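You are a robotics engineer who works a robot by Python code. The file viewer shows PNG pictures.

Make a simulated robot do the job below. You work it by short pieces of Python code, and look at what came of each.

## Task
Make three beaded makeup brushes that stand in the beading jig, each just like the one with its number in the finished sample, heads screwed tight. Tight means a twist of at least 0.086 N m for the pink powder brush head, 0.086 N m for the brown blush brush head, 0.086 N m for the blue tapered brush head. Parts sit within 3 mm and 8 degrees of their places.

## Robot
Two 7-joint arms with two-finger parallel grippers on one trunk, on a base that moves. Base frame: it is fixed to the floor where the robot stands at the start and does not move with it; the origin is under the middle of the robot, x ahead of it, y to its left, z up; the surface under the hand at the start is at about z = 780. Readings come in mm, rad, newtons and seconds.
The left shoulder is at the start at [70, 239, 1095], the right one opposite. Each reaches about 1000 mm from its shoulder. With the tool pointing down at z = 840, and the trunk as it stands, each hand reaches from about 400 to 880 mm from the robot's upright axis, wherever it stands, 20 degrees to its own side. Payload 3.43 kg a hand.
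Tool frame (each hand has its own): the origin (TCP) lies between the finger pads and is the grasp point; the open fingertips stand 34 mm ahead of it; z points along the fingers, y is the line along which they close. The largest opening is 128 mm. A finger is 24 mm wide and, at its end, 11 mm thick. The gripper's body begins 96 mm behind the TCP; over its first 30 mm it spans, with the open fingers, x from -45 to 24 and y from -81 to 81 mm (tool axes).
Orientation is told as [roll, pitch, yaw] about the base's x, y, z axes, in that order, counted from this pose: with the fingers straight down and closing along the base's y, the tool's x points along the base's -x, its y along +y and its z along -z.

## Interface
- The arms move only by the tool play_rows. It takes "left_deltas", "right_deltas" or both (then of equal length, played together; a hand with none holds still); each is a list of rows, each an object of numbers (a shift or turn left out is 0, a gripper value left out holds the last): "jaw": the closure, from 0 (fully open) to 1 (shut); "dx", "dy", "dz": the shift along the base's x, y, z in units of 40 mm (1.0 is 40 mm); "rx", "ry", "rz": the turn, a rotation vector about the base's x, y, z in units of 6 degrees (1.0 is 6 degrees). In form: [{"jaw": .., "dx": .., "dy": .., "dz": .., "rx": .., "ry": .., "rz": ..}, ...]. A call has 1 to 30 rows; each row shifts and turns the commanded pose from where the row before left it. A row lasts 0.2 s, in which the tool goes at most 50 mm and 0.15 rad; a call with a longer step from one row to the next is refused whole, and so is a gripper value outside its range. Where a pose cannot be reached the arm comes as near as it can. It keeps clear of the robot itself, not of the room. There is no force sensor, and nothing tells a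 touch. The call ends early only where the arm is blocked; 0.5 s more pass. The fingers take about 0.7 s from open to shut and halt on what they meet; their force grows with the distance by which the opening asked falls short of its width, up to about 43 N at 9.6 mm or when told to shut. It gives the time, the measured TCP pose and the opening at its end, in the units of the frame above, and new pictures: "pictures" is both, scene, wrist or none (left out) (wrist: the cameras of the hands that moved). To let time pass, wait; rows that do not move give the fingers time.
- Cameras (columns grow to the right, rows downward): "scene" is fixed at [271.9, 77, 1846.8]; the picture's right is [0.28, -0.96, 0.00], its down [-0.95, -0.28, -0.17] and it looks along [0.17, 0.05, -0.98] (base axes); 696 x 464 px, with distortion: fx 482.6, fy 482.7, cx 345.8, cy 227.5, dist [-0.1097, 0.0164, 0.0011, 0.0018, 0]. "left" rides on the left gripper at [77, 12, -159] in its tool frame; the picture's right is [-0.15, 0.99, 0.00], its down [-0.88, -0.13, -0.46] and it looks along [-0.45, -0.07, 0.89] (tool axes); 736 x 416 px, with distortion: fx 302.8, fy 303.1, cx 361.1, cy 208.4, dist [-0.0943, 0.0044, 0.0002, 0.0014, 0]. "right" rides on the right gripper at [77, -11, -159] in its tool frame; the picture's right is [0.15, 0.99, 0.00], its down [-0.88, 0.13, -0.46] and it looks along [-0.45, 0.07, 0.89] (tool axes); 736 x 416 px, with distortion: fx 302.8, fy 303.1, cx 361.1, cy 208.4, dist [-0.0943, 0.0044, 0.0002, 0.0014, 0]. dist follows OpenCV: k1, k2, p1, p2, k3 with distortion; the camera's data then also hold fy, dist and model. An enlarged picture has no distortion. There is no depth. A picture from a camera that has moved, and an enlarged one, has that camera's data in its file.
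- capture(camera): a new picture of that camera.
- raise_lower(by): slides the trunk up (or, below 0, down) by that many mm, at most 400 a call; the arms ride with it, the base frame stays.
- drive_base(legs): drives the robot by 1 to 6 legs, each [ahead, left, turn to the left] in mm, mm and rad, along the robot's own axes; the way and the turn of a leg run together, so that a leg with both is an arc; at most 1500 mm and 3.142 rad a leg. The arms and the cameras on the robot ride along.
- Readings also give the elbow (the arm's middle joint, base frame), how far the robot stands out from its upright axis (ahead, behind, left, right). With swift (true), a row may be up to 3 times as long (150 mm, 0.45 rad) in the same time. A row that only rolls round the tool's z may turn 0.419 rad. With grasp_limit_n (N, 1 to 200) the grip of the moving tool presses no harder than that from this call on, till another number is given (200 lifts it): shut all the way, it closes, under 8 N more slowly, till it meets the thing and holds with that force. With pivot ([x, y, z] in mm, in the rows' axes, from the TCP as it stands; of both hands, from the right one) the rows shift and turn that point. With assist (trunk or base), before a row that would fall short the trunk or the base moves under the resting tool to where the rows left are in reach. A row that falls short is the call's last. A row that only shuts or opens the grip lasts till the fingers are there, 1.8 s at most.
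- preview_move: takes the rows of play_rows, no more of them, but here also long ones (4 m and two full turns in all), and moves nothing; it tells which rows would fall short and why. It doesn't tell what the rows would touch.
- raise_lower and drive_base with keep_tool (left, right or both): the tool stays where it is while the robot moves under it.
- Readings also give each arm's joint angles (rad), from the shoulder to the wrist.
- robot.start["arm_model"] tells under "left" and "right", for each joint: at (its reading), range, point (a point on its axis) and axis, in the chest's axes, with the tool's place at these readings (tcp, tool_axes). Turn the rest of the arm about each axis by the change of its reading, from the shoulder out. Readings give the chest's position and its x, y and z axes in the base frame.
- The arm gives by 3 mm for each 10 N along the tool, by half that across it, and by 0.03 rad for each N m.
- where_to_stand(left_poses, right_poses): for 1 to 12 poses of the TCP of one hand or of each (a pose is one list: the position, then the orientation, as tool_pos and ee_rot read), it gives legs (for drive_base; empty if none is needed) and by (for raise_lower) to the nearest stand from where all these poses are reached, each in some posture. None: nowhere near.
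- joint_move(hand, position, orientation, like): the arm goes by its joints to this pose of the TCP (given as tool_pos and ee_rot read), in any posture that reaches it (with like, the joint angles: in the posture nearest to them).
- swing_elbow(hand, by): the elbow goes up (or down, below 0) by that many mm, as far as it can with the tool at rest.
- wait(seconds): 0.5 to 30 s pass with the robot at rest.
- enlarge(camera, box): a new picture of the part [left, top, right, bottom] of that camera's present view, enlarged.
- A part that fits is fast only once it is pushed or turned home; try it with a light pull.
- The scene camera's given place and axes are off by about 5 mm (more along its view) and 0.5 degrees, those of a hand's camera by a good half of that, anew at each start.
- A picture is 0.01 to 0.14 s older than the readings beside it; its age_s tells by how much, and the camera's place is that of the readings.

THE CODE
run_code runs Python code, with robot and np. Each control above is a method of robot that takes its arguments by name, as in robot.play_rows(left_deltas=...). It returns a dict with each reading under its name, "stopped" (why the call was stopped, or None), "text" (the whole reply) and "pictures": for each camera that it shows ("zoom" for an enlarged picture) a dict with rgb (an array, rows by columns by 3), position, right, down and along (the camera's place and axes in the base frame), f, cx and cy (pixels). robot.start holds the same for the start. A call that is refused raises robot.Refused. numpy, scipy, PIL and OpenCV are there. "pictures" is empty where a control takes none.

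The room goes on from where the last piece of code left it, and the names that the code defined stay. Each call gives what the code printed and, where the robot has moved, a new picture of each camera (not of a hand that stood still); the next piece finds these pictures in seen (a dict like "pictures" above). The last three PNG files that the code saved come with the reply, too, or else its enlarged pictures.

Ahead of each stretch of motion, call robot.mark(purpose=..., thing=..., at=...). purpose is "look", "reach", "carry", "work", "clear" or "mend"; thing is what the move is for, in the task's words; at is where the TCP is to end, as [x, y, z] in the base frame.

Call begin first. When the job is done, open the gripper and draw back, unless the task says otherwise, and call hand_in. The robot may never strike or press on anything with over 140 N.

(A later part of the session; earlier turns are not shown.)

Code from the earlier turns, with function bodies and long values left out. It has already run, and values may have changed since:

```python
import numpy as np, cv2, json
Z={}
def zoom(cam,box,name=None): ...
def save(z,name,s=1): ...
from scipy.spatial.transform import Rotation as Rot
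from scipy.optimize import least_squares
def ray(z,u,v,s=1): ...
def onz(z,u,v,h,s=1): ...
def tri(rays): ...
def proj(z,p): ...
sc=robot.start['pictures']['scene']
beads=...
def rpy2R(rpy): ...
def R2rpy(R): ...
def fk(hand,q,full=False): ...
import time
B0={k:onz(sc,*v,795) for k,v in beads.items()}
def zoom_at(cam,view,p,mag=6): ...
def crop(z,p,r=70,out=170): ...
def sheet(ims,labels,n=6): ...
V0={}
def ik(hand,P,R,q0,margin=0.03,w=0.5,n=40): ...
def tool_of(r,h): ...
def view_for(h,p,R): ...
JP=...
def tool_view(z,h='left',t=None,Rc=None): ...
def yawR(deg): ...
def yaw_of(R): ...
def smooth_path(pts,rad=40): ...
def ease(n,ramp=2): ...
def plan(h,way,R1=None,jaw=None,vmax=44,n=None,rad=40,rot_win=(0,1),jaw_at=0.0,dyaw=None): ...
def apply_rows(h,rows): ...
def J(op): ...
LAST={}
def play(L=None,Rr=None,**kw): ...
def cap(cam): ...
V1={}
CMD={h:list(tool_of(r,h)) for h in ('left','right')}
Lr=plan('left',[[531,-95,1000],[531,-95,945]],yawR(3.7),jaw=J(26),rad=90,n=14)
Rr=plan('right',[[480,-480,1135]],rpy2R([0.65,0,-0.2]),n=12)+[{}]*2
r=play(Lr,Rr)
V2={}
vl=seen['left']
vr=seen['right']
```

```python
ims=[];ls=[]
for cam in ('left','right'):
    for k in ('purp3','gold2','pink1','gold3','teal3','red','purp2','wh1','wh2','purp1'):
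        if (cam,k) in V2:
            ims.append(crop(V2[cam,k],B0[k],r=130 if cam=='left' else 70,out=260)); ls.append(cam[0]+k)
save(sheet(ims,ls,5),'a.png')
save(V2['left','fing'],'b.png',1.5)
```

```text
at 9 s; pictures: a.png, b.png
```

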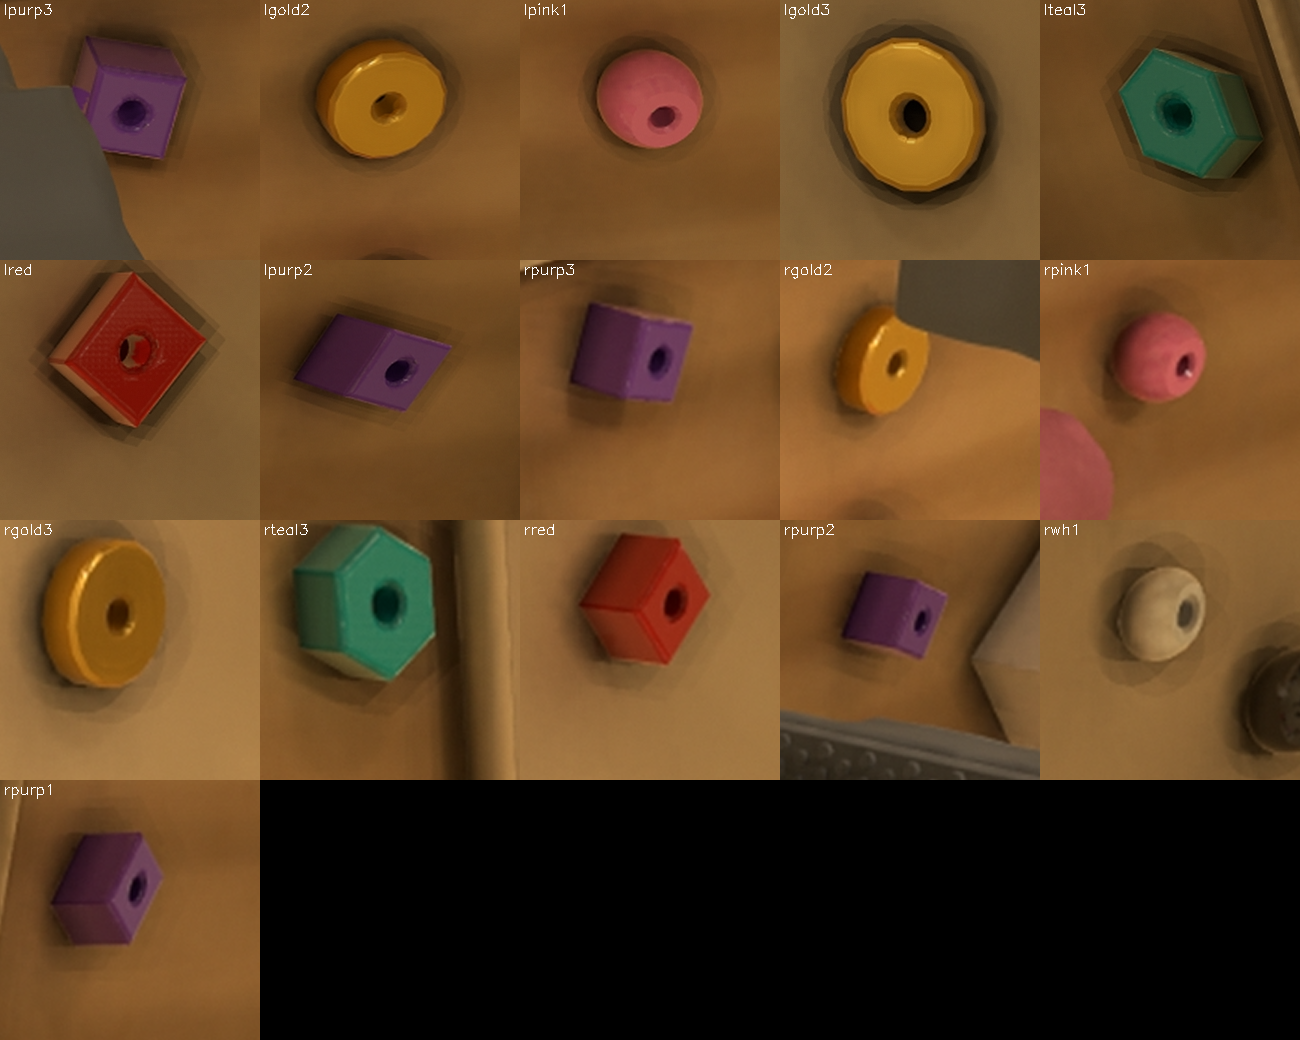

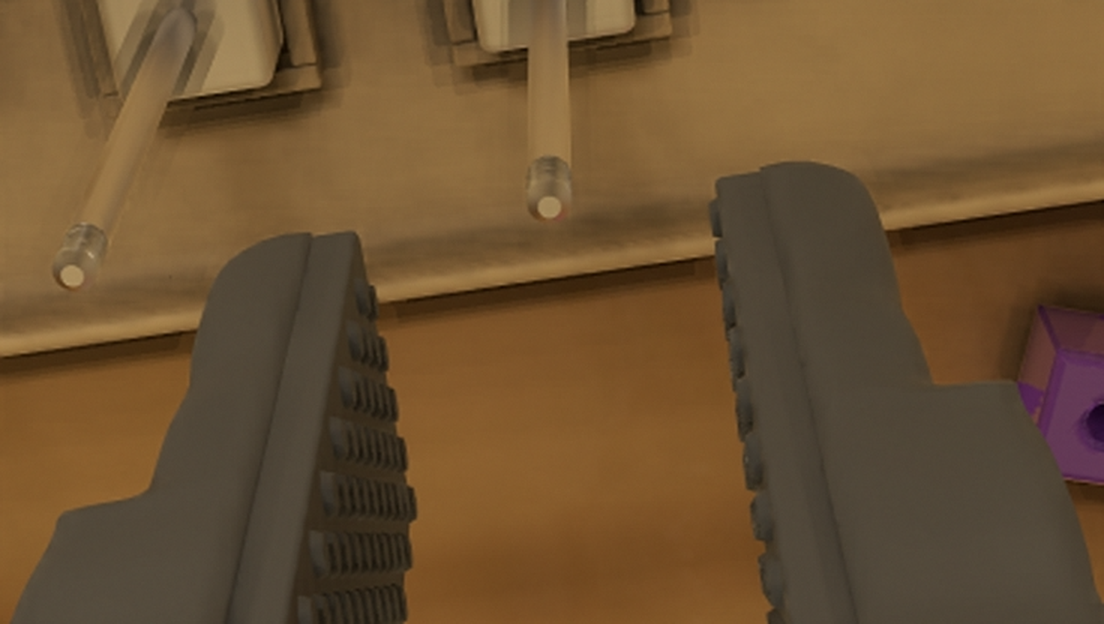

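```python
from scipy.ndimage import map_coordinates, gaussian_filter
from scipy.spatial import ConvexHull
def projN(z,P):
    q=np.atleast_2d(P)-z['position']; d=q@z['along']
    return np.c_[z['f']*(q@z['right'])/d+z['cx'], z['f']*(q@z['down'])/d+z['cy']]
def feat(z,lw=0.6,sig=1.0):
    key=('F',lw,sig)
    cache=z.setdefault('_c',{})
    if key not in cache:
        im=gaussian_filter(z['rgb'].astype(np.float32),(sig,sig,0))+12
        cache[key]=np.dstack([lw*np.log(im.sum(2)),np.log(im[...,0]/im[...,1]),np.log(im[...,2]/im[...,1])]).astype(np.float32)
    return cache[key]
def samp(F,uv):
    s=uv.shape[:-1]; u=uv.reshape(-1,2)
    return np.stack([map_coordinates(F[...,c],[u[:,1],u[:,0]],order=1,mode='nearest') for c in range(F.shape[2])],-1).reshape(*s,-1)
def circle(c,r,n=48,ph=0):
    a=ph+np.arange(n)*2*np.pi/n; return np.array(c,float)+np.c_[r*np.cos(a),r*np.sin(a),0*a]
def segs_loop(P): return [(P[i],P[(i+1)%len(P)]) for i in range(len(P))]
def seg_samples(z,segs,step=3,trim=0.08):
    # returns (index,t) sample descriptors
    out=[]
    A=projN(z,np.array([s[0] for s in segs])); B=projN(z,np.array([s[1] for s in segs]))
    for i in range(len(segs)):
        L=np.linalg.norm(A[i]-B[i]); n=max(1,int(L/step))
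        for t in (np.arange(n)+0.5)/n: out.append((i,trim+(1-2*trim)*t))
    return np.array([o[0] for o in out]),np.array([o[1] for o in out])
def seg_eval(z,segs,idx,t):
    A=projN(z,np.array([s[0] for s in segs]))[idx]; B=projN(z,np.array([s[1] for s in segs]))[idx]
    d=B-A; d/=np.linalg.norm(d,axis=1)[:,None]+1e-12
    return A+(B-A)*t[:,None], np.c_[-d[:,1],d[:,0]]
def edge_search(z,uv,nr,w,lw=0.6):
    F=feat(z,lw); s=np.arange(-w-1,w+1.01,0.5)
    V=samp(F,uv[:,None,:]+s[None,:,None]*nr[:,None,:])
    G=np.linalg.norm(V[:,2:]-V[:,:-2],axis=2); ss=s[1:-1]
    k=np.argmax((G*np.exp(-0.5*(ss/(1.2*w))**2))[:,1:-1],1)+1; i=np.arange(len(k))
    a,b,c=G[i,k-1],G[i,k],G[i,k+1]
    off=ss[k]+0.5*np.clip(0.5*(a-c)/np.minimum(a-2*b+c,-1e-9),-1,1)
    H,W=F.shape[:2]; ok=(uv[:,0]>w+2)&(uv[:,0]<W-w-3)&(uv[:,1]>w+2)&(uv[:,1]<H-w-3)
    return uv+off[:,None]*nr, b*ok
def coarse_shift(z,uv,nr,rng,lw=0.6,cap=0.08):
    F=feat(z,lw,1.5); sel=np.linspace(0,len(uv)-1,min(len(uv),120)).astype(int); uv=uv[sel]; nr=nr[sel]
    g=np.arange(-rng,rng+0.1,1.5); D=np.stack(np.meshgrid(g,g),-1).reshape(-1,2)
    P=uv[None]+D[:,None]
    G=np.linalg.norm(samp(F,P+0.5*nr)-samp(F,P-0.5*nr),axis=2)
    return D[np.argmax(np.minimum(G,cap).sum(1))]
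# model: f(params)->(verts Nx3, extra segs); silhouette = hull of verts
def model_segs(z,model,x,hull=None):
    verts,extra=model(x)
    if verts is None: return list(extra),None
    if hull is None: hull=ConvexHull(projN(z,verts)).vertices
    return segs_loop(verts[hull])+list(extra),hull
def fit_model(zs,model,x0,free,coarse=0,ws=(5,3,2,1.5),lw=0.6,mask=None,prior=None,cxy=(0,1)):
    if isinstance(zs,dict): zs=[zs]
    x=np.array(x0,float); free=list(free)
    if coarse:
        z=zs[0]; sg,h=model_segs(z,model,x); idx,t=seg_samples(z,sg); uv,nr=seg_eval(z,sg,idx,t)
        m=np.ones(len(uv),bool) if mask is None else mask(z,uv)
        D=coarse_shift(z,uv[m],nr[m],coarse,lw); Jm=[]
        for k in cxy:
            y=x.copy(); y[k]+=1; Jm.append((seg_eval(z,model_segs(z,model,y,h)[0],idx,t)[0]-uv).mean(0))
        x[list(cxy)]+=np.linalg.solve(np.array(Jm).T,D)
    for w in ws:
        data=[]
        for z in zs:
            sg,h=model_segs(z,model,x); idx,t=seg_samples(z,sg); uv,nr=seg_eval(z,sg,idx,t)
            e,g=edge_search(z,uv,nr,w,lw)
            if mask is not None: g=g*mask(z,uv)
            data.append((z,h,idx,t,e,nr,np.sqrt(np.clip(g/0.06,0,1))*(g>0.012)))
        def res(v):
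            y=x.copy(); y[free]=v; o=[]
            for z,h,idx,t,e,nr,wt in data:
                uv,_=seg_eval(z,model_segs(z,model,y,h)[0],idx,t); o.append(wt*((uv-e)*nr).sum(1))
            o.append(1e-3*(v-x[free]))
            if prior is not None: o.append(prior(y))
            return np.concatenate(o)
        s=least_squares(res,x[free],loss='cauchy',f_scale=max(0.5,w/4),diff_step=None,max_nfev=15); x[free]=s.x
    rr=s.fun[s.fun!=0]
    return x,float(np.median(np.abs(rr)))
def draw(z,model,x,r=None,out=260,c=None):
    sg,_=model_segs(z,model,x); A=projN(z,np.array([s[0] for s in sg])); B=projN(z,np.array([s[1] for s in sg]))
    lo=np.minimum(A.min(0),B.min(0)); hi=np.maximum(A.max(0),B.max(0))
    if c is None: c=(lo+hi)/2
    if r is None: r=0.65*max(hi-lo)
    k=2*r/out; M=np.array([[k,0,c[0]-r],[0,k,c[1]-r]])
    im=cv2.warpAffine(z['rgb'],M,(out,out),flags=cv2.INTER_CUBIC|cv2.WARP_INVERSE_MAP).copy()
    for a,b in zip(A,B):
        cv2.line(im,tuple((16*(a-c+r)/k).round().astype(int).tolist()),tuple((16*(b-c+r)/k).round().astype(int).tolist()),(0,255,255),1,cv2.LINE_AA,4)
    return im
# bead params: x,y,z(top),yaw(rad),size,height,hole r
def bead_model(kind):
    def f(x):
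        c=np.array(x[:3]); yaw,s,h,hr=x[3:7]; dz=np.array([0,0,h])
        hole=segs_loop(circle(c,hr,16)) if hr>0 else []
        if kind in('purp','red'): T=circle(c,s/np.sqrt(2),4,yaw+np.pi/4); return np.r_[T,T-dz],hole
        if kind=='teal': T=circle(c,s/np.sqrt(3),6,yaw+np.pi/6); return np.r_[T,T-dz],hole
        if kind=='gold':
            return np.r_[circle(c,s/2-0.8,40),circle(c-[0,0,0.8],s/2,40),circle(c-dz+[0,0,0.8],s/2,40),circle(c-dz,s/2-0.8,40)],hole
        zs=np.linspace(-h/2,h/2,13)
        return np.concatenate([circle(c-dz/2+[0,0,t],np.sqrt(max((s/2)**2-t*t,1)),40) for t in zs]),hole
    return f
KIND=lambda k:k.rstrip('123')
DIM={'purp':[16.5,16,3.2],'red':[16.5,16,3.2],'teal':[19,14,3.2],'gold':[24,8,3.2],'pink':[21,17,3.2],'wh':[17,13.5,3.2],'blk':[21,17,3.2]}
ZT=785
YAW0={}
def fit_bead(z,k,p,coarse=30,free=(0,1),yaw=None,dim=None,**kw):
    kd=KIND(k); m=bead_model(kd); dim=DIM[kd] if dim is None else dim
    per={'purp':np.pi/2,'red':np.pi/2,'teal':np.pi/3}.get(kd)
    yaws=[0] if per is None else ([yaw] if yaw is not None else np.arange(0,per,np.radians(10)))
    fr=list(free)+([3] if per else []); best=None
    for y in yaws:
        x,e=fit_model(z,m,[*p,y,*dim],fr,coarse=coarse,**kw)
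        if best is None or e<best[1]: best=(x,e)
    return best
t=time.time(); ims=[];ls=[]; F0={}
for k in B0:
    kd=KIND(k); z=V0['scene',k]; p=onz(sc,*beads[k],ZT+DIM[kd][1])
    x,e=fit_bead(z,k,p,coarse=12,free=(0,1,4),dim=DIM[kd][:2]+[0]); F0[k]=x; YAW0[k]=x[3]
    print(k,x[:3],np.degrees(x[3]).round(1),x[4:6],round(e,2)); ims.append(draw(z,bead_model(kd),x,out=200)); ls.append(k)
save(sheet(ims,ls,6),'a.png'); print(time.time()-t)
```

```text
teal1 [252.03 279.76 799.  ] -10.9 [17.56 14.  ] 0.4
teal2 [268.26 195.59 799.  ] 52.6 [19.04 14.  ] 0.29
gold1 [295.82 140.12 793.  ] 0.0 [24.04  8.  ] 0.22
purp1 [376.74 183.29 801.  ] -27.8 [17.18 16.  ] 0.18
purp2 [566.56 212.88 801.  ] -19.4 [17.06 16.  ] 0.11
pink1 [664.5  55.1 802. ] 0.0 [21.25 17.  ] 0.16
gold2 [613.9   48.06 793.  ] 0.0 [23.72  8.  ] 0.19
purp3 [597.56 -30.28 801.  ] 75.9 [17.19 16.  ] 0.23
red [468.65 -10.95 801.  ] 49.1 [16.35 16.  ] 0.19
blk1 [406.93  93.87 802.  ] 0.0 [20.34 17.  ] 0.33
wh1 [389.53  41.28 798.5 ] 0.0 [17.14 13.5 ] 0.11
wh2 [357.24  25.09 798.5 ] 0.0 [17.16 13.5 ] 0.09
blk2 [361.71 -72.11 802.  ] 0.0 [20.44 17.  ] 0.26
gold3 [ 451.42 -145.46  793.  ] 0.0 [23.67  8.  ] 0.39
teal3 [ 427.08 -238.33  799.  ] 33.5 [18.18 14.  ] 0.4
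pink2 [304.31 -50.06 802.  ] 0.0 [21.22 17.  ] 0.09
pink3 [ 287.49 -103.28  802.  ] 0.0 [21.17 17.  ] 0.1
wh3 [ 295.47 -167.19  798.5 ] 0.0 [17.15 13.5 ] 0.1
9.700439929962158
at 9 s; pictures: a.png
```

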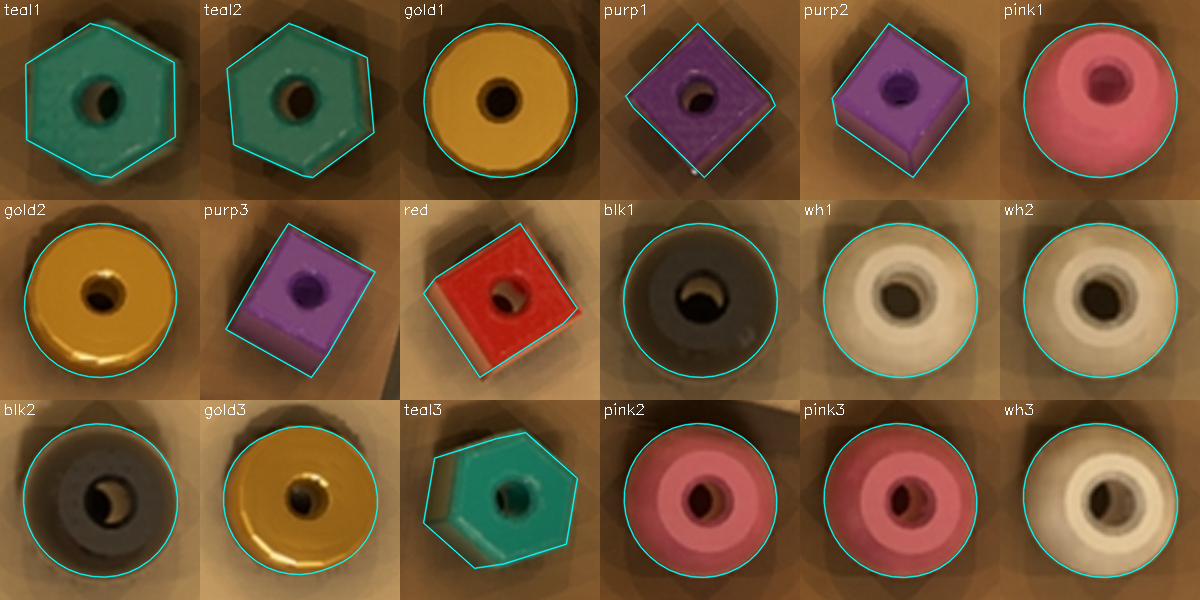

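```python
DIM.update({'purp':[17.1,16.5,3.2],'red':[17.1,16.5,3.2],'teal':[19.1,14,3.2],'gold':[23.8,8,3.2],'pink':[21.2,17.5,3.2],'wh':[17.15,14,3.2],'blk':[21.2,17.5,3.2]})
ims=[];ls=[]
for cam,k in (('right','purp3'),('right','pink1'),('right','gold3'),('right','teal3'),('right','wh1'),('right','red'),('left','pink1'),('left','gold2'),('left','teal3'),('left','purp2'),('left','gold3'),('left','red')):
    kd=KIND(k); z=V2[cam,k]; m=bead_model(kd)
    x,e=fit_bead(z,k,F0[k][:3],coarse=30,yaw=F0[k][3],dim=DIM[kd][:2]+[0])
    x[6]=3.2
    x,e=fit_model(z,m,x,[0,1,4,5,6]+([3] if kd in('purp','red','teal') else []),ws=(3,2,1.5))
    print(cam,k,x[:3],np.degrees(x[3]).round(1),x[4:],round(e,2)); ims.append(draw(z,m,x,out=200)); ls.append(k)
save(sheet(ims,ls,6),'a.png')
```

```text
right purp3 [590.93 -34.64 801.  ] 77.0 [15.64 16.38  3.14] 0.25
right pink1 [656.35  48.58 802.  ] 0.0 [20.93 15.49  2.81] 0.33
Traceback (most recent call last):
  File "code20", line 8, in <module>
    x,e=fit_model(z,m,x,[0,1,4,5,6]+([3] if kd in('purp','red','teal') else []),ws=(3,2,1.5))
        ~~~~~~~~~^^^^^^^^^^^^^^^^^^^^^^^^^^^^^^^^^^^^^^^^^^^^^^^^^^^^^^^^^^^^^^^^^^^^^^^^^^^^
  File "code19", line 77, in fit_model
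    s=least_squares(res,x[free],loss='cauchy',f_scale=max(0.5,w/4),diff_step=None,max_nfev=15); x[free]=s.x
  File "code19", line 73, in res
    uv,_=seg_eval(z,model_segs(z,model,y,h)[0],idx,t); o.append(wt*((uv-e)*nr).sum(1))
         ~~~~~~~~^^^^^^^^^^^^^^^^^^^^^^^^^^^^^^^^^^^^
  File "code19", line 29, in seg_eval
    A=projN(z,np.array([s[0] for s in segs]))[idx]; B=projN(z,np.array([s[1] for s in segs]))[idx]
      ~~~~~~~~~~~~~~~~~~~~~~~~~~~~~~~~~~~~~~~^^^^^
IndexError: index 42 is out of bounds for axis 0 with size 42
at 9 s; pictures: none, as the robot has not moved
```

```python
def bead_model(kind):
    def f(x):
        c=np.array(x[:3]); yaw,s,h,hr=x[3:7]; dz=np.array([0,0,h])
        hole=segs_loop(circle(c,abs(hr),16)) if hr!=0 else []
        if kind in('purp','red'): T=circle(c,s/np.sqrt(2),4,yaw+np.pi/4); return np.r_[T,T-dz],hole
        if kind=='teal': T=circle(c,s/np.sqrt(3),6,yaw+np.pi/6); return np.r_[T,T-dz],hole
        if kind=='gold':
            return np.r_[circle(c,s/2-0.8,40),circle(c-[0,0,0.8],s/2,40),circle(c-dz+[0,0,0.8],s/2,40),circle(c-dz,s/2-0.8,40)],hole
        zs=np.linspace(-h/2,h/2,13)
        return np.concatenate([circle(c-dz/2+[0,0,t],np.sqrt(max((s/2)**2-t*t,1)),40) for t in zs]),hole
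    return f
ims=[];ls=[]
for cam,k in (('right','purp3'),('right','pink1'),('right','gold3'),('right','teal3'),('right','wh1'),('right','red'),('left','pink1'),('left','gold2'),('left','teal3'),('left','purp2'),('left','gold3'),('left','red')):
    kd=KIND(k); z=V2[cam,k]; m=bead_model(kd)
    x,e=fit_bead(z,k,F0[k][:3],coarse=45,yaw=F0[k][3],dim=DIM[kd][:2]+[0])
    x,e=fit_model(z,m,x,[0,1,4,5]+([3] if kd in('purp','red','teal') else []),ws=(3,2,1.5))
    print(cam,k,x[:3],np.degrees(x[3]).round(1),x[4:],round(e,2)); x[6]=3.2; ims.append(draw(z,m,x,out=220)); ls.append(k)
save(sheet(ims,ls,6),'a.png')
```

```text
right purp3 [590.96 -34.66 801.  ] 76.9 [15.62 16.37  0.  ] 0.21
right pink1 [656.8  49.5 802. ] 0.0 [21.02 16.87  0.  ] 0.3
right gold3 [ 444.94 -144.51  793.  ] 0.0 [22.73  9.08  0.  ] 0.25
right teal3 [ 420.86 -242.25  799.  ] 33.4 [18.95 11.96  0.  ] 0.22
right wh1 [383.37  40.29 798.5 ] 0.0 [17.6  13.76  0.  ] 0.44
right red [461.92 -11.86 801.  ] 48.4 [16.55 15.22  0.  ] 0.13
left pink1 [658.87  53.67 802.  ] 0.0 [21.07 18.44  0.  ] 0.44
left gold2 [608.67  46.6  793.  ] 0.0 [23.28  7.77  0.  ] 0.47
left teal3 [ 425.78 -234.47  799.  ] 34.3 [18.37 15.01  0.  ] 0.32
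left purp2 [561.85 207.81 801.  ] -19.1 [16.82 15.08  0.  ] 0.14
left gold3 [ 448.59 -143.44  793.  ] 0.0 [23.49  7.85  0.  ] 0.4
left red [465.23 -11.15 801.  ] 48.8 [16.8  13.46  0.  ] 0.16
at 9 s; pictures: a.png
```

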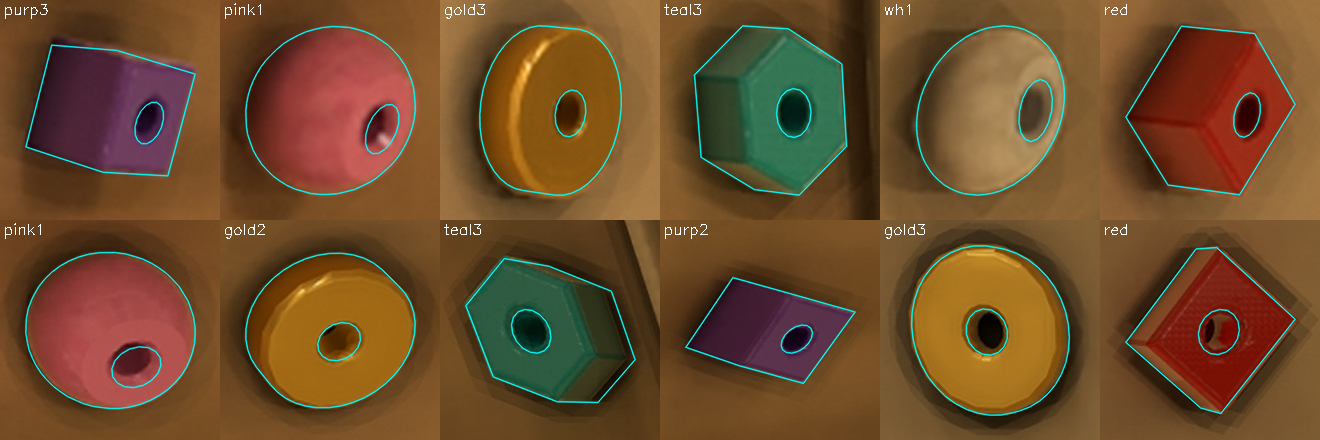

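```python
DIM.update({'purp':[16.9,16,0],'red':[16.9,16,0],'teal':[19.0,12.5,0],'gold':[23.6,8.5,0],'pink':[21.1,16.5,0],'wh':[17.15,13.5,0],'blk':[21.1,16.5,0]})
OBS=[]   # (pose, point, xn, yn, sigma_rad)
def nrm(z,u,v,s=1):
    if s!=1: u=(u+0.5)/s-0.5; v=(v+0.5)/s-0.5
    return (u-z['cx'])/z['f'],(v-z['cy'])/z['f']
def add(pose,pt,z,u,v,s=1,px=1.0):
    global OBS
    OBS=[o for o in OBS if not(o[0]==pose and o[1]==pt)]
    OBS.append((pose,pt,*nrm(z,u,v,s),px/z['f']))
def sq_model(x):
    return None,segs_loop(circle(x[:3],x[4]/np.sqrt(2),4,x[3]+np.pi/4))
views={'S':(V0,'scene'),'L0':(V0,'left'),'R0':(V0,'right'),'L2':(V2,'left'),'R2':(V2,'right')}
skip={('L0','gold2'),('L0','purp3'),('L2','purp3'),('R2','gold2')}
ims=[];ls=[]
for pose,(V,cam) in views.items():
    for k in B0:
        if (cam,k) not in V or (pose,k) in skip: continue
        z=V[cam,k]; kd=KIND(k)
        if kd=='blk': continue
        x,e=fit_bead(z,k,[*F0[k][:2],ZT+DIM[kd][1]],coarse=12 if pose=='S' else 48,yaw=F0[k][3])
        c=x[:3]-[0,0,x[5]/2]; add(pose,k,z,*projN(z,c)[0],px=1.0)
        if pose!='S': ims.append(draw(z,bead_model(kd),x,out=130)); ls.append(pose+k)
    for k in ('j1','j2','j3'):
        if (cam,k) not in V: continue
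        z=V[cam,k]
        x,e=fit_model(z,sq_model,[*JP[k],np.radians(49.6),24.7],[0,1,3,4],coarse=45)
        add(pose,k,z,*projN(z,x[:3])[0],px=0.4); print(pose,k,x[:3],np.degrees(x[3]).round(2),x[4].round(2),round(e,2))
        ims.append(draw(z,sq_model,x,out=130)); ls.append(pose+k)
save(sheet(ims,ls,10),'a.png')
```

```text
L0 j1 [578.22 321.94 811.  ] 49.18 24.62 0.05
L0 j2 [529.64 364.09 811.  ] 49.15 24.63 0.05
L0 j3 [481.06 406.08 811.  ] 49.18 24.64 0.05
R0 j1 [573.3  320.81 811.  ] 49.18 24.85 0.05
R0 j2 [524.16 363.11 811.  ] 49.21 24.81 0.06
R0 j3 [475.12 405.36 811.  ] 49.15 24.8 0.07
L2 j1 [576.88 315.69 811.  ] 49.06 24.55 0.06
R2 j1 [574.48 313.22 811.  ] 49.4 24.11 0.18
R2 j2 [525.83 355.25 811.  ] 49.51 24.0 0.18
R2 j3 [477.2 396.7 811. ] 49.67 23.87 0.21
at 9 s; pictures: a.png
```

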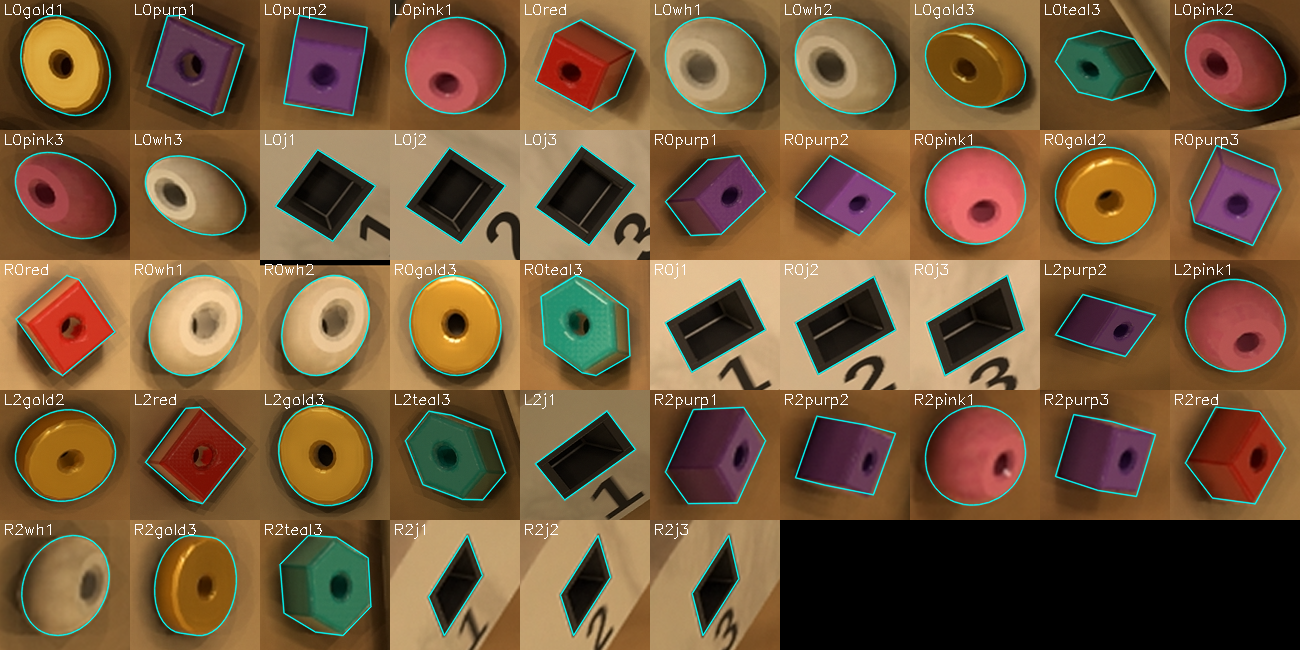

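```python
for nm,a,b,c in [('tipA',(412,224),(814,474),(578,410)),('tipB',(691,285),(502,448),(372,453)),('tipC',(971,348),(186,422),(170,492))]:
    add('S',nm,Z['s_rods'],*a,1.5,1.0); add('R0',nm,Z['r_rods'],*b,1.5,1.0); add('L0',nm,Z['l_rods'],*c,1.5,2.0)
add('L2','tipA',V2['left','rodA'],548,477,1.5,0.7); add('L2','tipB',V2['left','rodA'],77,545,1.5,0.7)
for nm,a in (('tipA',(731,266)),('tipB',(598,311)),('tipC',(456,358))): add('R2',nm,V2['right','rods'],*a,1.5,1.5)
for nm,b,c in [('c1',(215,438),(318,505)),('c2',(284,567),(465,593)),('c3',(845,253),(794,181)),('c4',(799,85),(632,58))]:
    add('R0',nm,Z['r_jig'],*b,1.5,1.2); add('L0',nm,Z['l_jig'],*c,1.5,1.2)
add('S','c4',Z['s_jig'],288,602,1.5,1.2)
z=Z['s_jig']; x,e=fit_model(z,sq_model,[*JP['j3'],np.radians(49.2),24.7],[0,1,3,4],coarse=45); add('S','j3',z,*projN(z,x[:3])[0],px=0.4); print(x,e)
# finger corners: (xn,yn), sign x, sign y, opening
FOBS=[(nrm(V0['left','fingA'],613,201,1.5),1,-1,128.2),(nrm(V0['left','fingA'],696,463,1.5),-1,-1,128.2),(nrm(V0['left','fingB'],402,229,1.5),1,1,128.2),(nrm(V0['left','fingB'],404,497,1.5),-1,1,128.2),
      (nrm(V2['left','fing'],358,232,1.5),1,-1,25.7),(nrm(V2['left','fing'],716,178,1.5),1,1,25.7)]
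def Rc_of(v): return Rot.from_matrix(np.c_[v['right'],v['down'],v['along']]).as_matrix()
RN={'left':Rot.from_matrix(np.array([[-0.1475,0.989,0.0005],[-0.880,-0.1312,-0.4562],[-0.4512,-0.068,0.8898]]).T).as_matrix(),
    'right':Rot.from_matrix(np.array([[0.1478,0.989,0.0005],[-0.880,0.1317,-0.4564],[-0.4515,0.0672,0.8897]]).T).as_matrix()}
TN={'left':np.array([77.2,11.7,-158.6]),'right':np.array([77.2,-11.3,-159.])}
POSES={}
def add_pose(name,h,r,v,cmd=None):
    # tool pose estimate = mean of the reading and the one implied by the camera's stated place
    p1,R1=tool_of(r,h); R2=Rc_of(v)@RN[h].T; p2=v['position']-R2@TN[h]
    Rm=Rot.from_matrix([R1,R2]).mean().as_matrix()
    POSES[name]=dict(h=h,p=(p1+p2)/2,R=Rm,cmd=cmd,p1=p1,p2=p2)
    print(name,'read',p1,'cam-implied',p2,'drot',1000*Rot.from_matrix(R2@R1.T).as_rotvec())
add_pose('L0','left',robot.start,robot.start['pictures']['left']); add_pose('R0','right',robot.start,robot.start['pictures']['right'])
add_pose('L2','left',LAST['r'],V2['left']); add_pose('R2','right',LAST['r'],V2['right'])
POSES['S']=dict(h='scene',p=sc['position'],R=Rc_of(sc))
PTS={k:np.array([*F0[k][:2],ZT+DIM[KIND(k)][1]/2]) for k in B0 if KIND(k)!='blk'}
PTS.update({k:np.array(v,float) for k,v in JP.items()}); PTS.update(tipA=np.array([531,-95,880.]),tipB=np.array([534,-138,880.]),tipC=np.array([536,-180,880.]))
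TRAYB=('red','wh1','wh2','gold3')
MOUNT={}; EST={}; GL={'zt':785.,'ztray':787.,'fw':11.6,'fe':0.6}
def rv(v): return Rot.from_rotvec(v).as_matrix()
def extra_constraints(P,g):
    o=[]
    for k in P:
        if KIND(k) in DIM: o.append((P[k][2]-DIM[KIND(k)][1]/2-(g['ztray'] if k in TRAYB else g['zt']))/0.4)
    o+=list((P['j1']+P['j3']-2*P['j2'])/0.05); o.append((P['j1'][2]-P['j3'][2])/0.1)
    for k in('c1','c2','c3','c4'): o.append((P[k][2]-P['j2'][2])/0.4)
    o+=[(P['tipA'][2]-P['tipB'][2])/0.3,(P['tipC'][2]-P['tipB'][2])/0.3]
    for a in ('1','2','3'):
        if 't'+a in P: o+=list((P['t'+a][:2]-P['j'+a][:2])/1.0)
    return o
def BA(verbose=True):
    pn=[k for k in PTS if any(o[1]==k for o in OBS)]; sn=[k for k in POSES if any(o[0]==k for o in OBS)]; gn=list(GL)
    x0=np.r_[np.zeros(12),np.zeros(6*len(sn)),np.concatenate([PTS[k] for k in pn]),[GL[k] for k in gn]]
    oi=np.array([sn.index(o[0]) for o in OBS]); oj=np.array([pn.index(o[1]) for o in OBS]); ob=np.array([o[2:] for o in OBS])
    def un(x):
        M={h:(TN[h]+x[6*i:6*i+3],rv(x[6*i+3:6*i+6]/1000)@RN[h]) for i,h in enumerate(('left','right'))}
        D=x[12:12+6*len(sn)].reshape(-1,6); Rs=Rot.from_rotvec(D[:,3:]/1000).as_matrix(); C={}
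        for i,k in enumerate(sn):
            s=POSES[k]; p=s['p']+D[i,:3]; R=Rs[i]@s['R']
            C[k]=(p,R,p,R) if s['h']=='scene' else (p+R@M[s['h']][0],R@M[s['h']][1],p,R)
        X=x[12+6*len(sn):12+6*len(sn)+3*len(pn)].reshape(-1,3)
        return M,D,C,X,dict(zip(gn,x[-len(gn):]))
    def res(x):
        M,D,C,X,g=un(x)
        cp=np.array([C[k][0] for k in sn])[oi]; cR=np.array([C[k][1] for k in sn])[oi]
        q=np.einsum('nij,ni->nj',cR,X[oj]-cp); o=[((q[:,:2]/q[:,2:]-ob[:,:2])/ob[:,2:]).ravel()]
        o.append(x[:12]/np.tile([2,2,2,4,4,4],2))
        for i,k in enumerate(sn): o.append(D[i]/(np.array([5,5,8,8,8,8]) if k=='S' else np.array([.6,.6,.6,1.3,1.3,1.3])))
        for (xn,yn),sx,sy,op in FOBS:
            q=M['left'][1].T@(np.array([sx*g['fw'],sy*(op/2+g['fe']),34])-M['left'][0]); o.append((q[:2]/q[2]-[xn,yn])*1800/1.5)
        o.append([(g['fw']-11.7)/0.3,(g['fe']-0.6)/0.4]); o.append(extra_constraints(dict(zip(pn,X)),g))
        return np.concatenate(o)
    s=least_squares(res,x0,loss='soft_l1',f_scale=2,x_scale=1.0,max_nfev=40)
    M,D,C,X,g=un(s.x); MOUNT.update(M); EST.update(C); PTS.update(dict(zip(pn,X))); GL.update(g)
    rr=np.linalg.norm(s.fun[:2*len(OBS)].reshape(-1,2),axis=1)
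    if verbose:
        print('mount',s.x[:6],s.x[6:12],{k:round(v,2) for k,v in g.items()},'rms',np.sqrt(np.mean(rr**2)).round(2))
        for i,k in enumerate(sn): print(k,D[i],'tool',C[k][2], '' if POSES[k].get('cmd') is None else ('-cmd',C[k][2]-POSES[k]['cmd'][0],1000*Rot.from_matrix(C[k][3]@POSES[k]['cmd'][1].T).as_rotvec()))
        print('big:',[(o[0],o[1],round(e,1)) for o,e in zip(OBS,rr) if e>2.5])
    return s
POSES['L2']['cmd']=[CMD['left'][0].copy(),CMD['left'][1].copy()]
s=BA()
for k,v in PTS.items(): print(k,v)
```

```text
[483.71 409.03 811.     0.86  24.81] 0.053477312656378964
L0 read [ 451.7  263.5 1124.2] cam-implied [ 451.74  264.25 1123.51] drot [-1.15 -0.83  1.2 ]
R0 read [ 513.8  -95.1 1069.6] cam-implied [ 511.75  -95.98 1071.27] drot [-0.99 -0.38 -0.01]
L2 read [529.  -94.6 945.4] cam-implied [529.75 -93.21 945.37] drot [ 0.55  1.43 -1.07]
R2 read [ 479.1 -478.6 1136.1] cam-implied [ 479.71 -478.87 1137.03] drot [-0.1   0.17 -1.65]
mount [ 1.   -0.45 -0.54 -2.74  2.15  3.73] [-2.39  0.09  2.87 -1.43  1.02  3.35] {'zt': np.float64(781.67), 'ztray': np.float64(785.06), 'fw': np.float64(11.52), 'fe': np.float64(0.74)} rms 0.57
L0 [-0.1  -0.13  0.25 -0.5   0.24  0.01] tool [ 451.62  263.75 1124.11] 
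R0 [ 0.5   0.45 -0.02 -1.11  0.36 -0.27] tool [ 513.28  -95.09 1070.42] 
L2 [-0.02 -0.14  0.22 -0.11 -0.05  0.8 ] tool [529.36 -94.04 945.6 ] ('-cmd', array([-1.64,  0.96,  0.6 ]), array([ 2.41, -3.2 , -3.31]))
R2 [-0.32 -0.15 -0.43  1.25 -0.35 -0.15] tool [ 479.08 -478.89 1136.13] 
S [-2.05 -0.39 -7.07  0.17  1.21 -1.91] tool [ 269.85   76.61 1839.73] 
big: []
teal1 [249.29 278.09 787.92]
teal2 [265.12 195.08 787.92]
gold1 [292.57 139.63 785.92]
purp1 [372.98 182.33 789.66]
purp2 [562.32 211.45 789.63]
pink1 [659.69  54.14 789.86]
gold2 [609.17  47.32 785.95]
purp3 [592.86 -30.83 789.6 ]
red [463.53 -11.43 792.87]
wh1 [385.28  41.11 791.93]
wh2 [353.23  25.17 792.01]
gold3 [ 446.51 -144.38  789.19]
teal3 [ 422.76 -237.87  788.1 ]
pink2 [300.7  -49.89 789.9 ]
pink3 [ 283.79 -102.86  789.88]
wh3 [ 291.6  -166.56  788.41]
j1 [578.19 322.03 807.04]
j2 [529.31 364.75 807.02]
j3 [480.42 407.47 807.  ]
c1 [581.53 267.21 807.03]
c2 [634.16 326.   806.92]
c3 [476.37 463.13 806.98]
c4 [424.49 403.4  807.04]
tipA [528.55 -94.62 881.86]
tipB [ 531.02 -136.5   881.89]
tipC [ 533.46 -178.46  881.93]
at 9 s; pictures: none, as the robot has not moved
```

```python
def cam_from_tool(z,p,R,h='left'):
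    t,Rc=MOUNT[h]; M=R@Rc; v={k:z[k] for k in z}
    v.update(position=p+R@t,right=M[:,0],down=M[:,1],along=M[:,2]); return v
def corr_target(p_est,R_est,p_goal,R_goal):
    # commanded pose that should bring the true tool from the estimate to the goal
    return CMD['left'][0]+(np.array(p_goal,float)-p_est), R_goal@R_est.T@CMD['left'][1]
JYAW=np.degrees(np.arctan2(*(PTS['j3']-PTS['j1'])[[1,0]]))-90; print('jig yaw',JYAW)
pe,Re=EST['L2'][2:]
goal=[*PTS['tipA'][:2],874]
pc,Rc=corr_target(pe,Re,goal,yawR(3.35))
robot.mark(purpose="reach",thing="first brush rod",at=[float(a) for a in goal])
r=play(plan('left',[pc],Rc,vmax=25)+[{'jaw':1.0}])
vg=cap('left'); zg=zoom('left',[300,125,422,194]); save(zg,'a.png',1.5)
if 1.0<r['left_opening']<6:
    hov=np.r_[PTS['j3'][:2],906]
    robot.mark(purpose="carry",thing="first brush rod into socket 3 of the beading jig",at=[float(a) for a in hov])
    p=CMD['left'][0]
    rows=plan('left',[p+[0,0,60],hov+[0,0,25],hov],yawR(JYAW),rad=[38,60],rot_win=(0.12,0.9),vmax=40)
    print(len(rows),rows[0],rows[1]); r=play(rows)
```

```text
jig yaw 48.85243378611264
t 11.0 stop None pos [528.2 -97.5 872.5] err [-1.99 -1.93 -0.9 ] roterr(mrad) [ 7.38 -2.9  -1.79] open 2.5 chest 1395.1 q [1.082, 0.04, -1.676, 1.389, -2.042, 1.379, -1.658]
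17 {'dx': 0.0, 'dy': 0.0, 'dz': 0.31299653855359394, 'rx': 0.0, 'ry': -0.0, 'rz': 0.0} {'dx': -0.004937851985772568, 'dy': 0.049905948083548424, 'dz': 0.6213618668392116, 'rx': 0.0, 'ry': -0.0, 'rz': 0.0}
t 15.5 stop None pos [479.5 405.9 906.1] err [-0.92 -1.57  0.1 ] roterr(mrad) [ 4.23  0.27 -6.63] open 2.5 chest 1395.0 q [0.977, 1.134, -1.52, 1.894, -1.986, 1.196, -1.463]
at 15 s; pictures: scene, left, a.png
```

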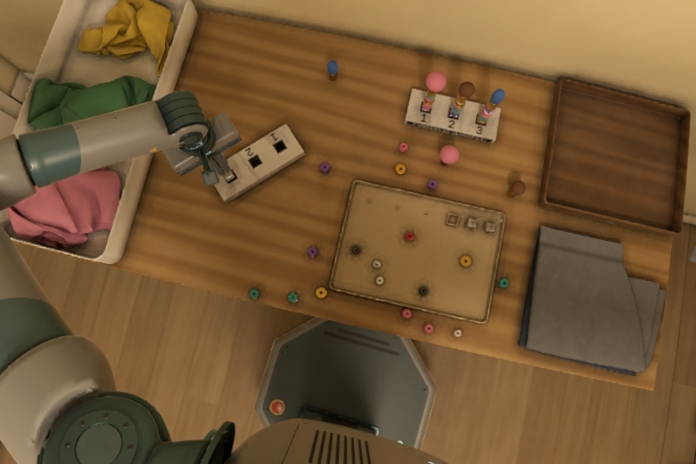

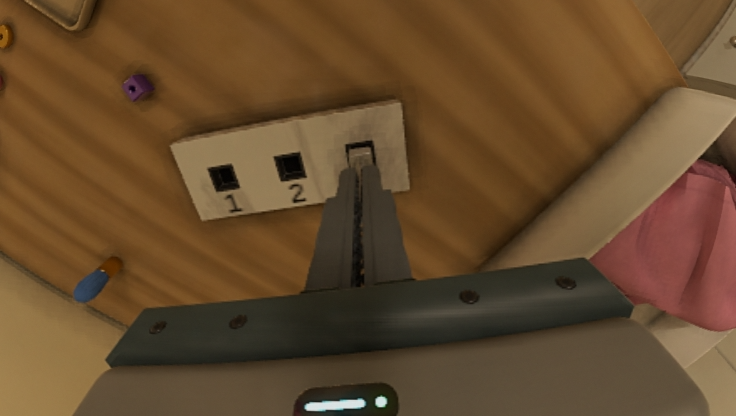

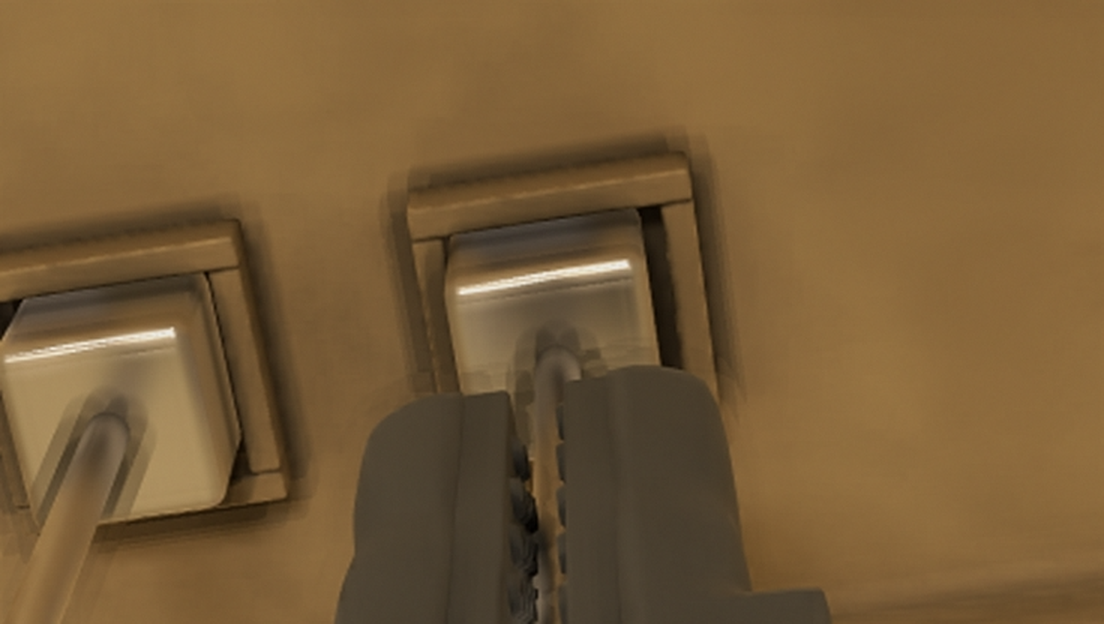

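```python
V3={'left':seen['left']}; vl=seen['left']; r3=LAST['r']
for k in ('j1','j2','j3','c1','c2','c3','c4','purp2'): V3['left',k]=zoom_at('left',vl,PTS[k])
vr=cap('right'); V3['right']=vr
V3['right','j3']=zoom_at('right',vr,PTS['j3']+[0,0,20])
vs=seen['scene']
for k in ('j1','j2','j3'): V3['scene',k]=zoom_at('scene',vs,PTS[k])
save(V3['left','j3'],'a.png',1.5); save(V3['right','j3'],'b.png',1.5); save(V3['scene','j3'],'c.png',1.5)
```

```text
at 15 s; pictures: a.png, b.png, c.png
```

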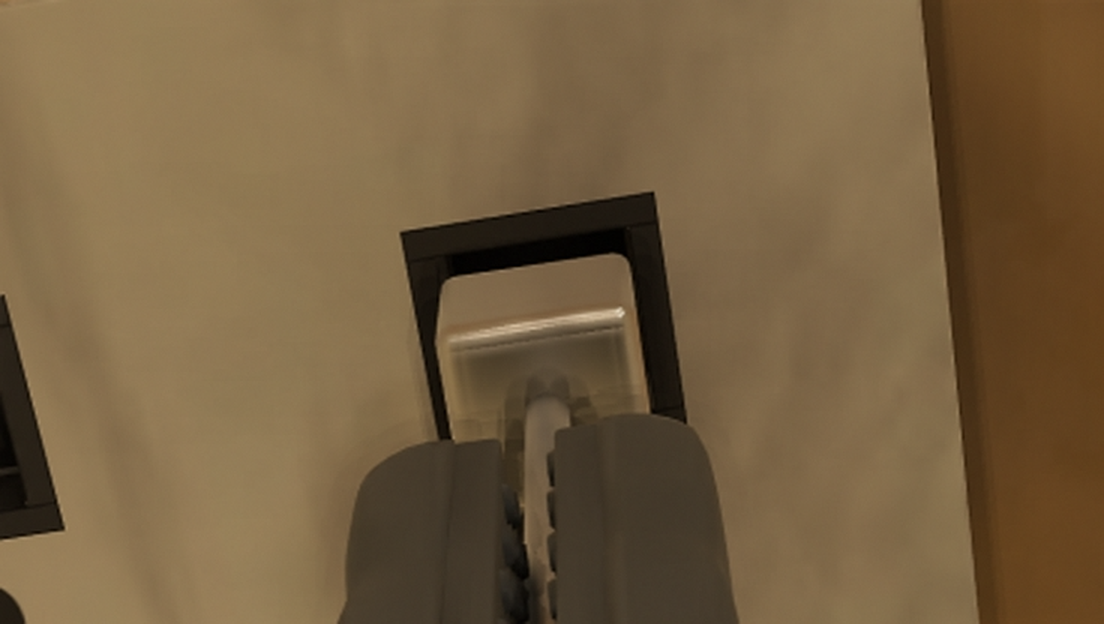

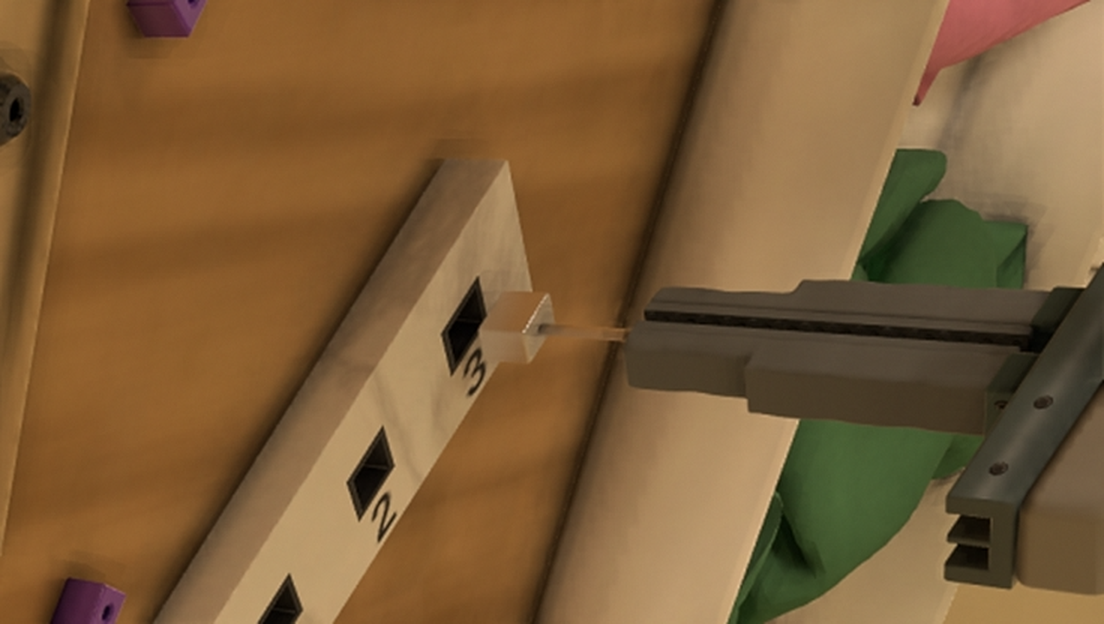

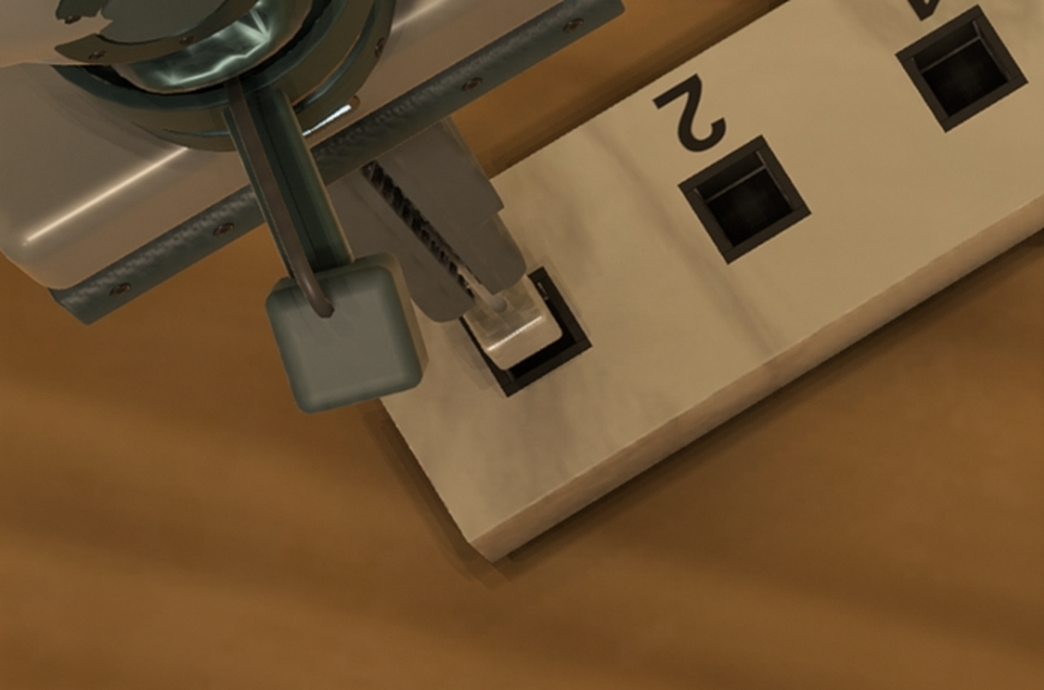

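```python
add_pose('L3','left',r3,V3['left'],cmd=[CMD['left'][0].copy(),CMD['left'][1].copy()]); add_pose('R3','right',r3,V3['right'])
for pose,cam,ks in (('L3','left',('j1','j2')),('S','scene',('j1','j2')),('R3','right',('j2',))):
    for k in ks:
        z=V3[cam,k] if cam!='right' else V3['right','j3']
        x,e=fit_model(z,sq_model,[*PTS[k],np.radians(48.9),24.6],[0,1,3,4],coarse=45)
        if pose!='R3': add(pose,k,z,*projN(z,x[:3])[0],px=0.3)
        print(pose,k,x[:3],np.degrees(x[3]).round(2),x[4].round(2),round(e,2))
del POSES['R3']
z=V3['left','purp2']; x,e=fit_bead(z,'purp2',PTS['purp2']+[0,0,8],coarse=48,yaw=F0['purp2'][3]); add('L3','purp2',z,*projN(z,x[:3]-[0,0,8])[0]); ims=[draw(z,bead_model('purp'),x,out=300)]
z=V3['left','j3']
def near3(z,uv): return uv[:,1]<400/1.5
x,e=fit_model(z,sq_model,[*PTS['j3'],np.radians(48.9),24.55],[0,1],coarse=45,mask=near3); add('L3','j3',z,*projN(z,x[:3])[0],px=0.4); ims.append(draw(z,sq_model,x,out=300))
s=BA()
for k in ('c1','c2','c3','c4'): ims.append(crop(cam_from_tool(V3['left',k],*EST['L3'][2:]),PTS[k],r=50,out=300))
save(sheet(ims,range(6),3),'a.png')
for k in JP: print(k,PTS[k])
```

```text
L3 read [479.5 405.9 906.1] cam-implied [480.74 406.41 905.21] drot [-0.2  -0.4   0.53]
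R3 read [ 479.1 -478.4 1136.6] cam-implied [ 479.72 -478.63 1137.49] drot [ 1.6  -0.05 -1.95]
L3 j1 [579.73 324.02 807.04] 49.05 24.9 0.09
L3 j2 [530.92 366.17 807.02] 49.09 24.85 0.1
S j1 [583.19 324.5  807.04] 49.0 24.93 0.05
S j2 [533.8  367.38 807.02] 49.01 24.91 0.05
R3 j2 [526.6  363.44 807.02] 49.81 24.07 0.18
mount [ 1.   -0.26 -0.51 -2.07  1.98  4.33] [-2.49  0.07  2.99 -0.94  0.86  3.56] {'zt': np.float64(781.24), 'ztray': np.float64(784.67), 'fw': np.float64(11.51), 'fe': np.float64(0.74)} rms 0.57
L0 [ 0.05 -0.11 -0.19 -0.35  0.08  0.36] tool [ 451.77  263.76 1123.66] 
R0 [ 0.51  0.52 -0.1  -1.24  0.37 -0.33] tool [ 513.28  -95.02 1070.34] 
L2 [ 0.11 -0.28  0.02 -0.15 -0.14  1.12] tool [529.48 -94.18 945.4 ] ('-cmd', array([-1.52,  0.82,  0.4 ]), array([ 2.37, -3.29, -2.99]))
R2 [-0.34 -0.25 -0.4   1.31 -0.4  -0.13] tool [ 479.06 -478.98 1136.17] 
S [-2.36  0.14 -7.3  -0.41  0.71 -2.24] tool [ 269.54   77.14 1839.5 ] 
L3 [-0.27  0.15  0.84 -0.21  0.06 -0.91] tool [479.85 406.3  906.5 ] ('-cmd', array([-0.57, -1.17,  0.5 ]), array([ 3.92,  0.12, -7.27]))
big: []
j1 [578.52 321.91 806.48]
j2 [529.63 364.62 806.46]
j3 [480.73 407.32 806.45]
c1 [581.85 267.09 806.48]
c2 [634.51 325.87 806.37]
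c3 [476.7  462.99 806.41]
c4 [424.82 403.32 806.47]
at 15 s; pictures: a.png
```

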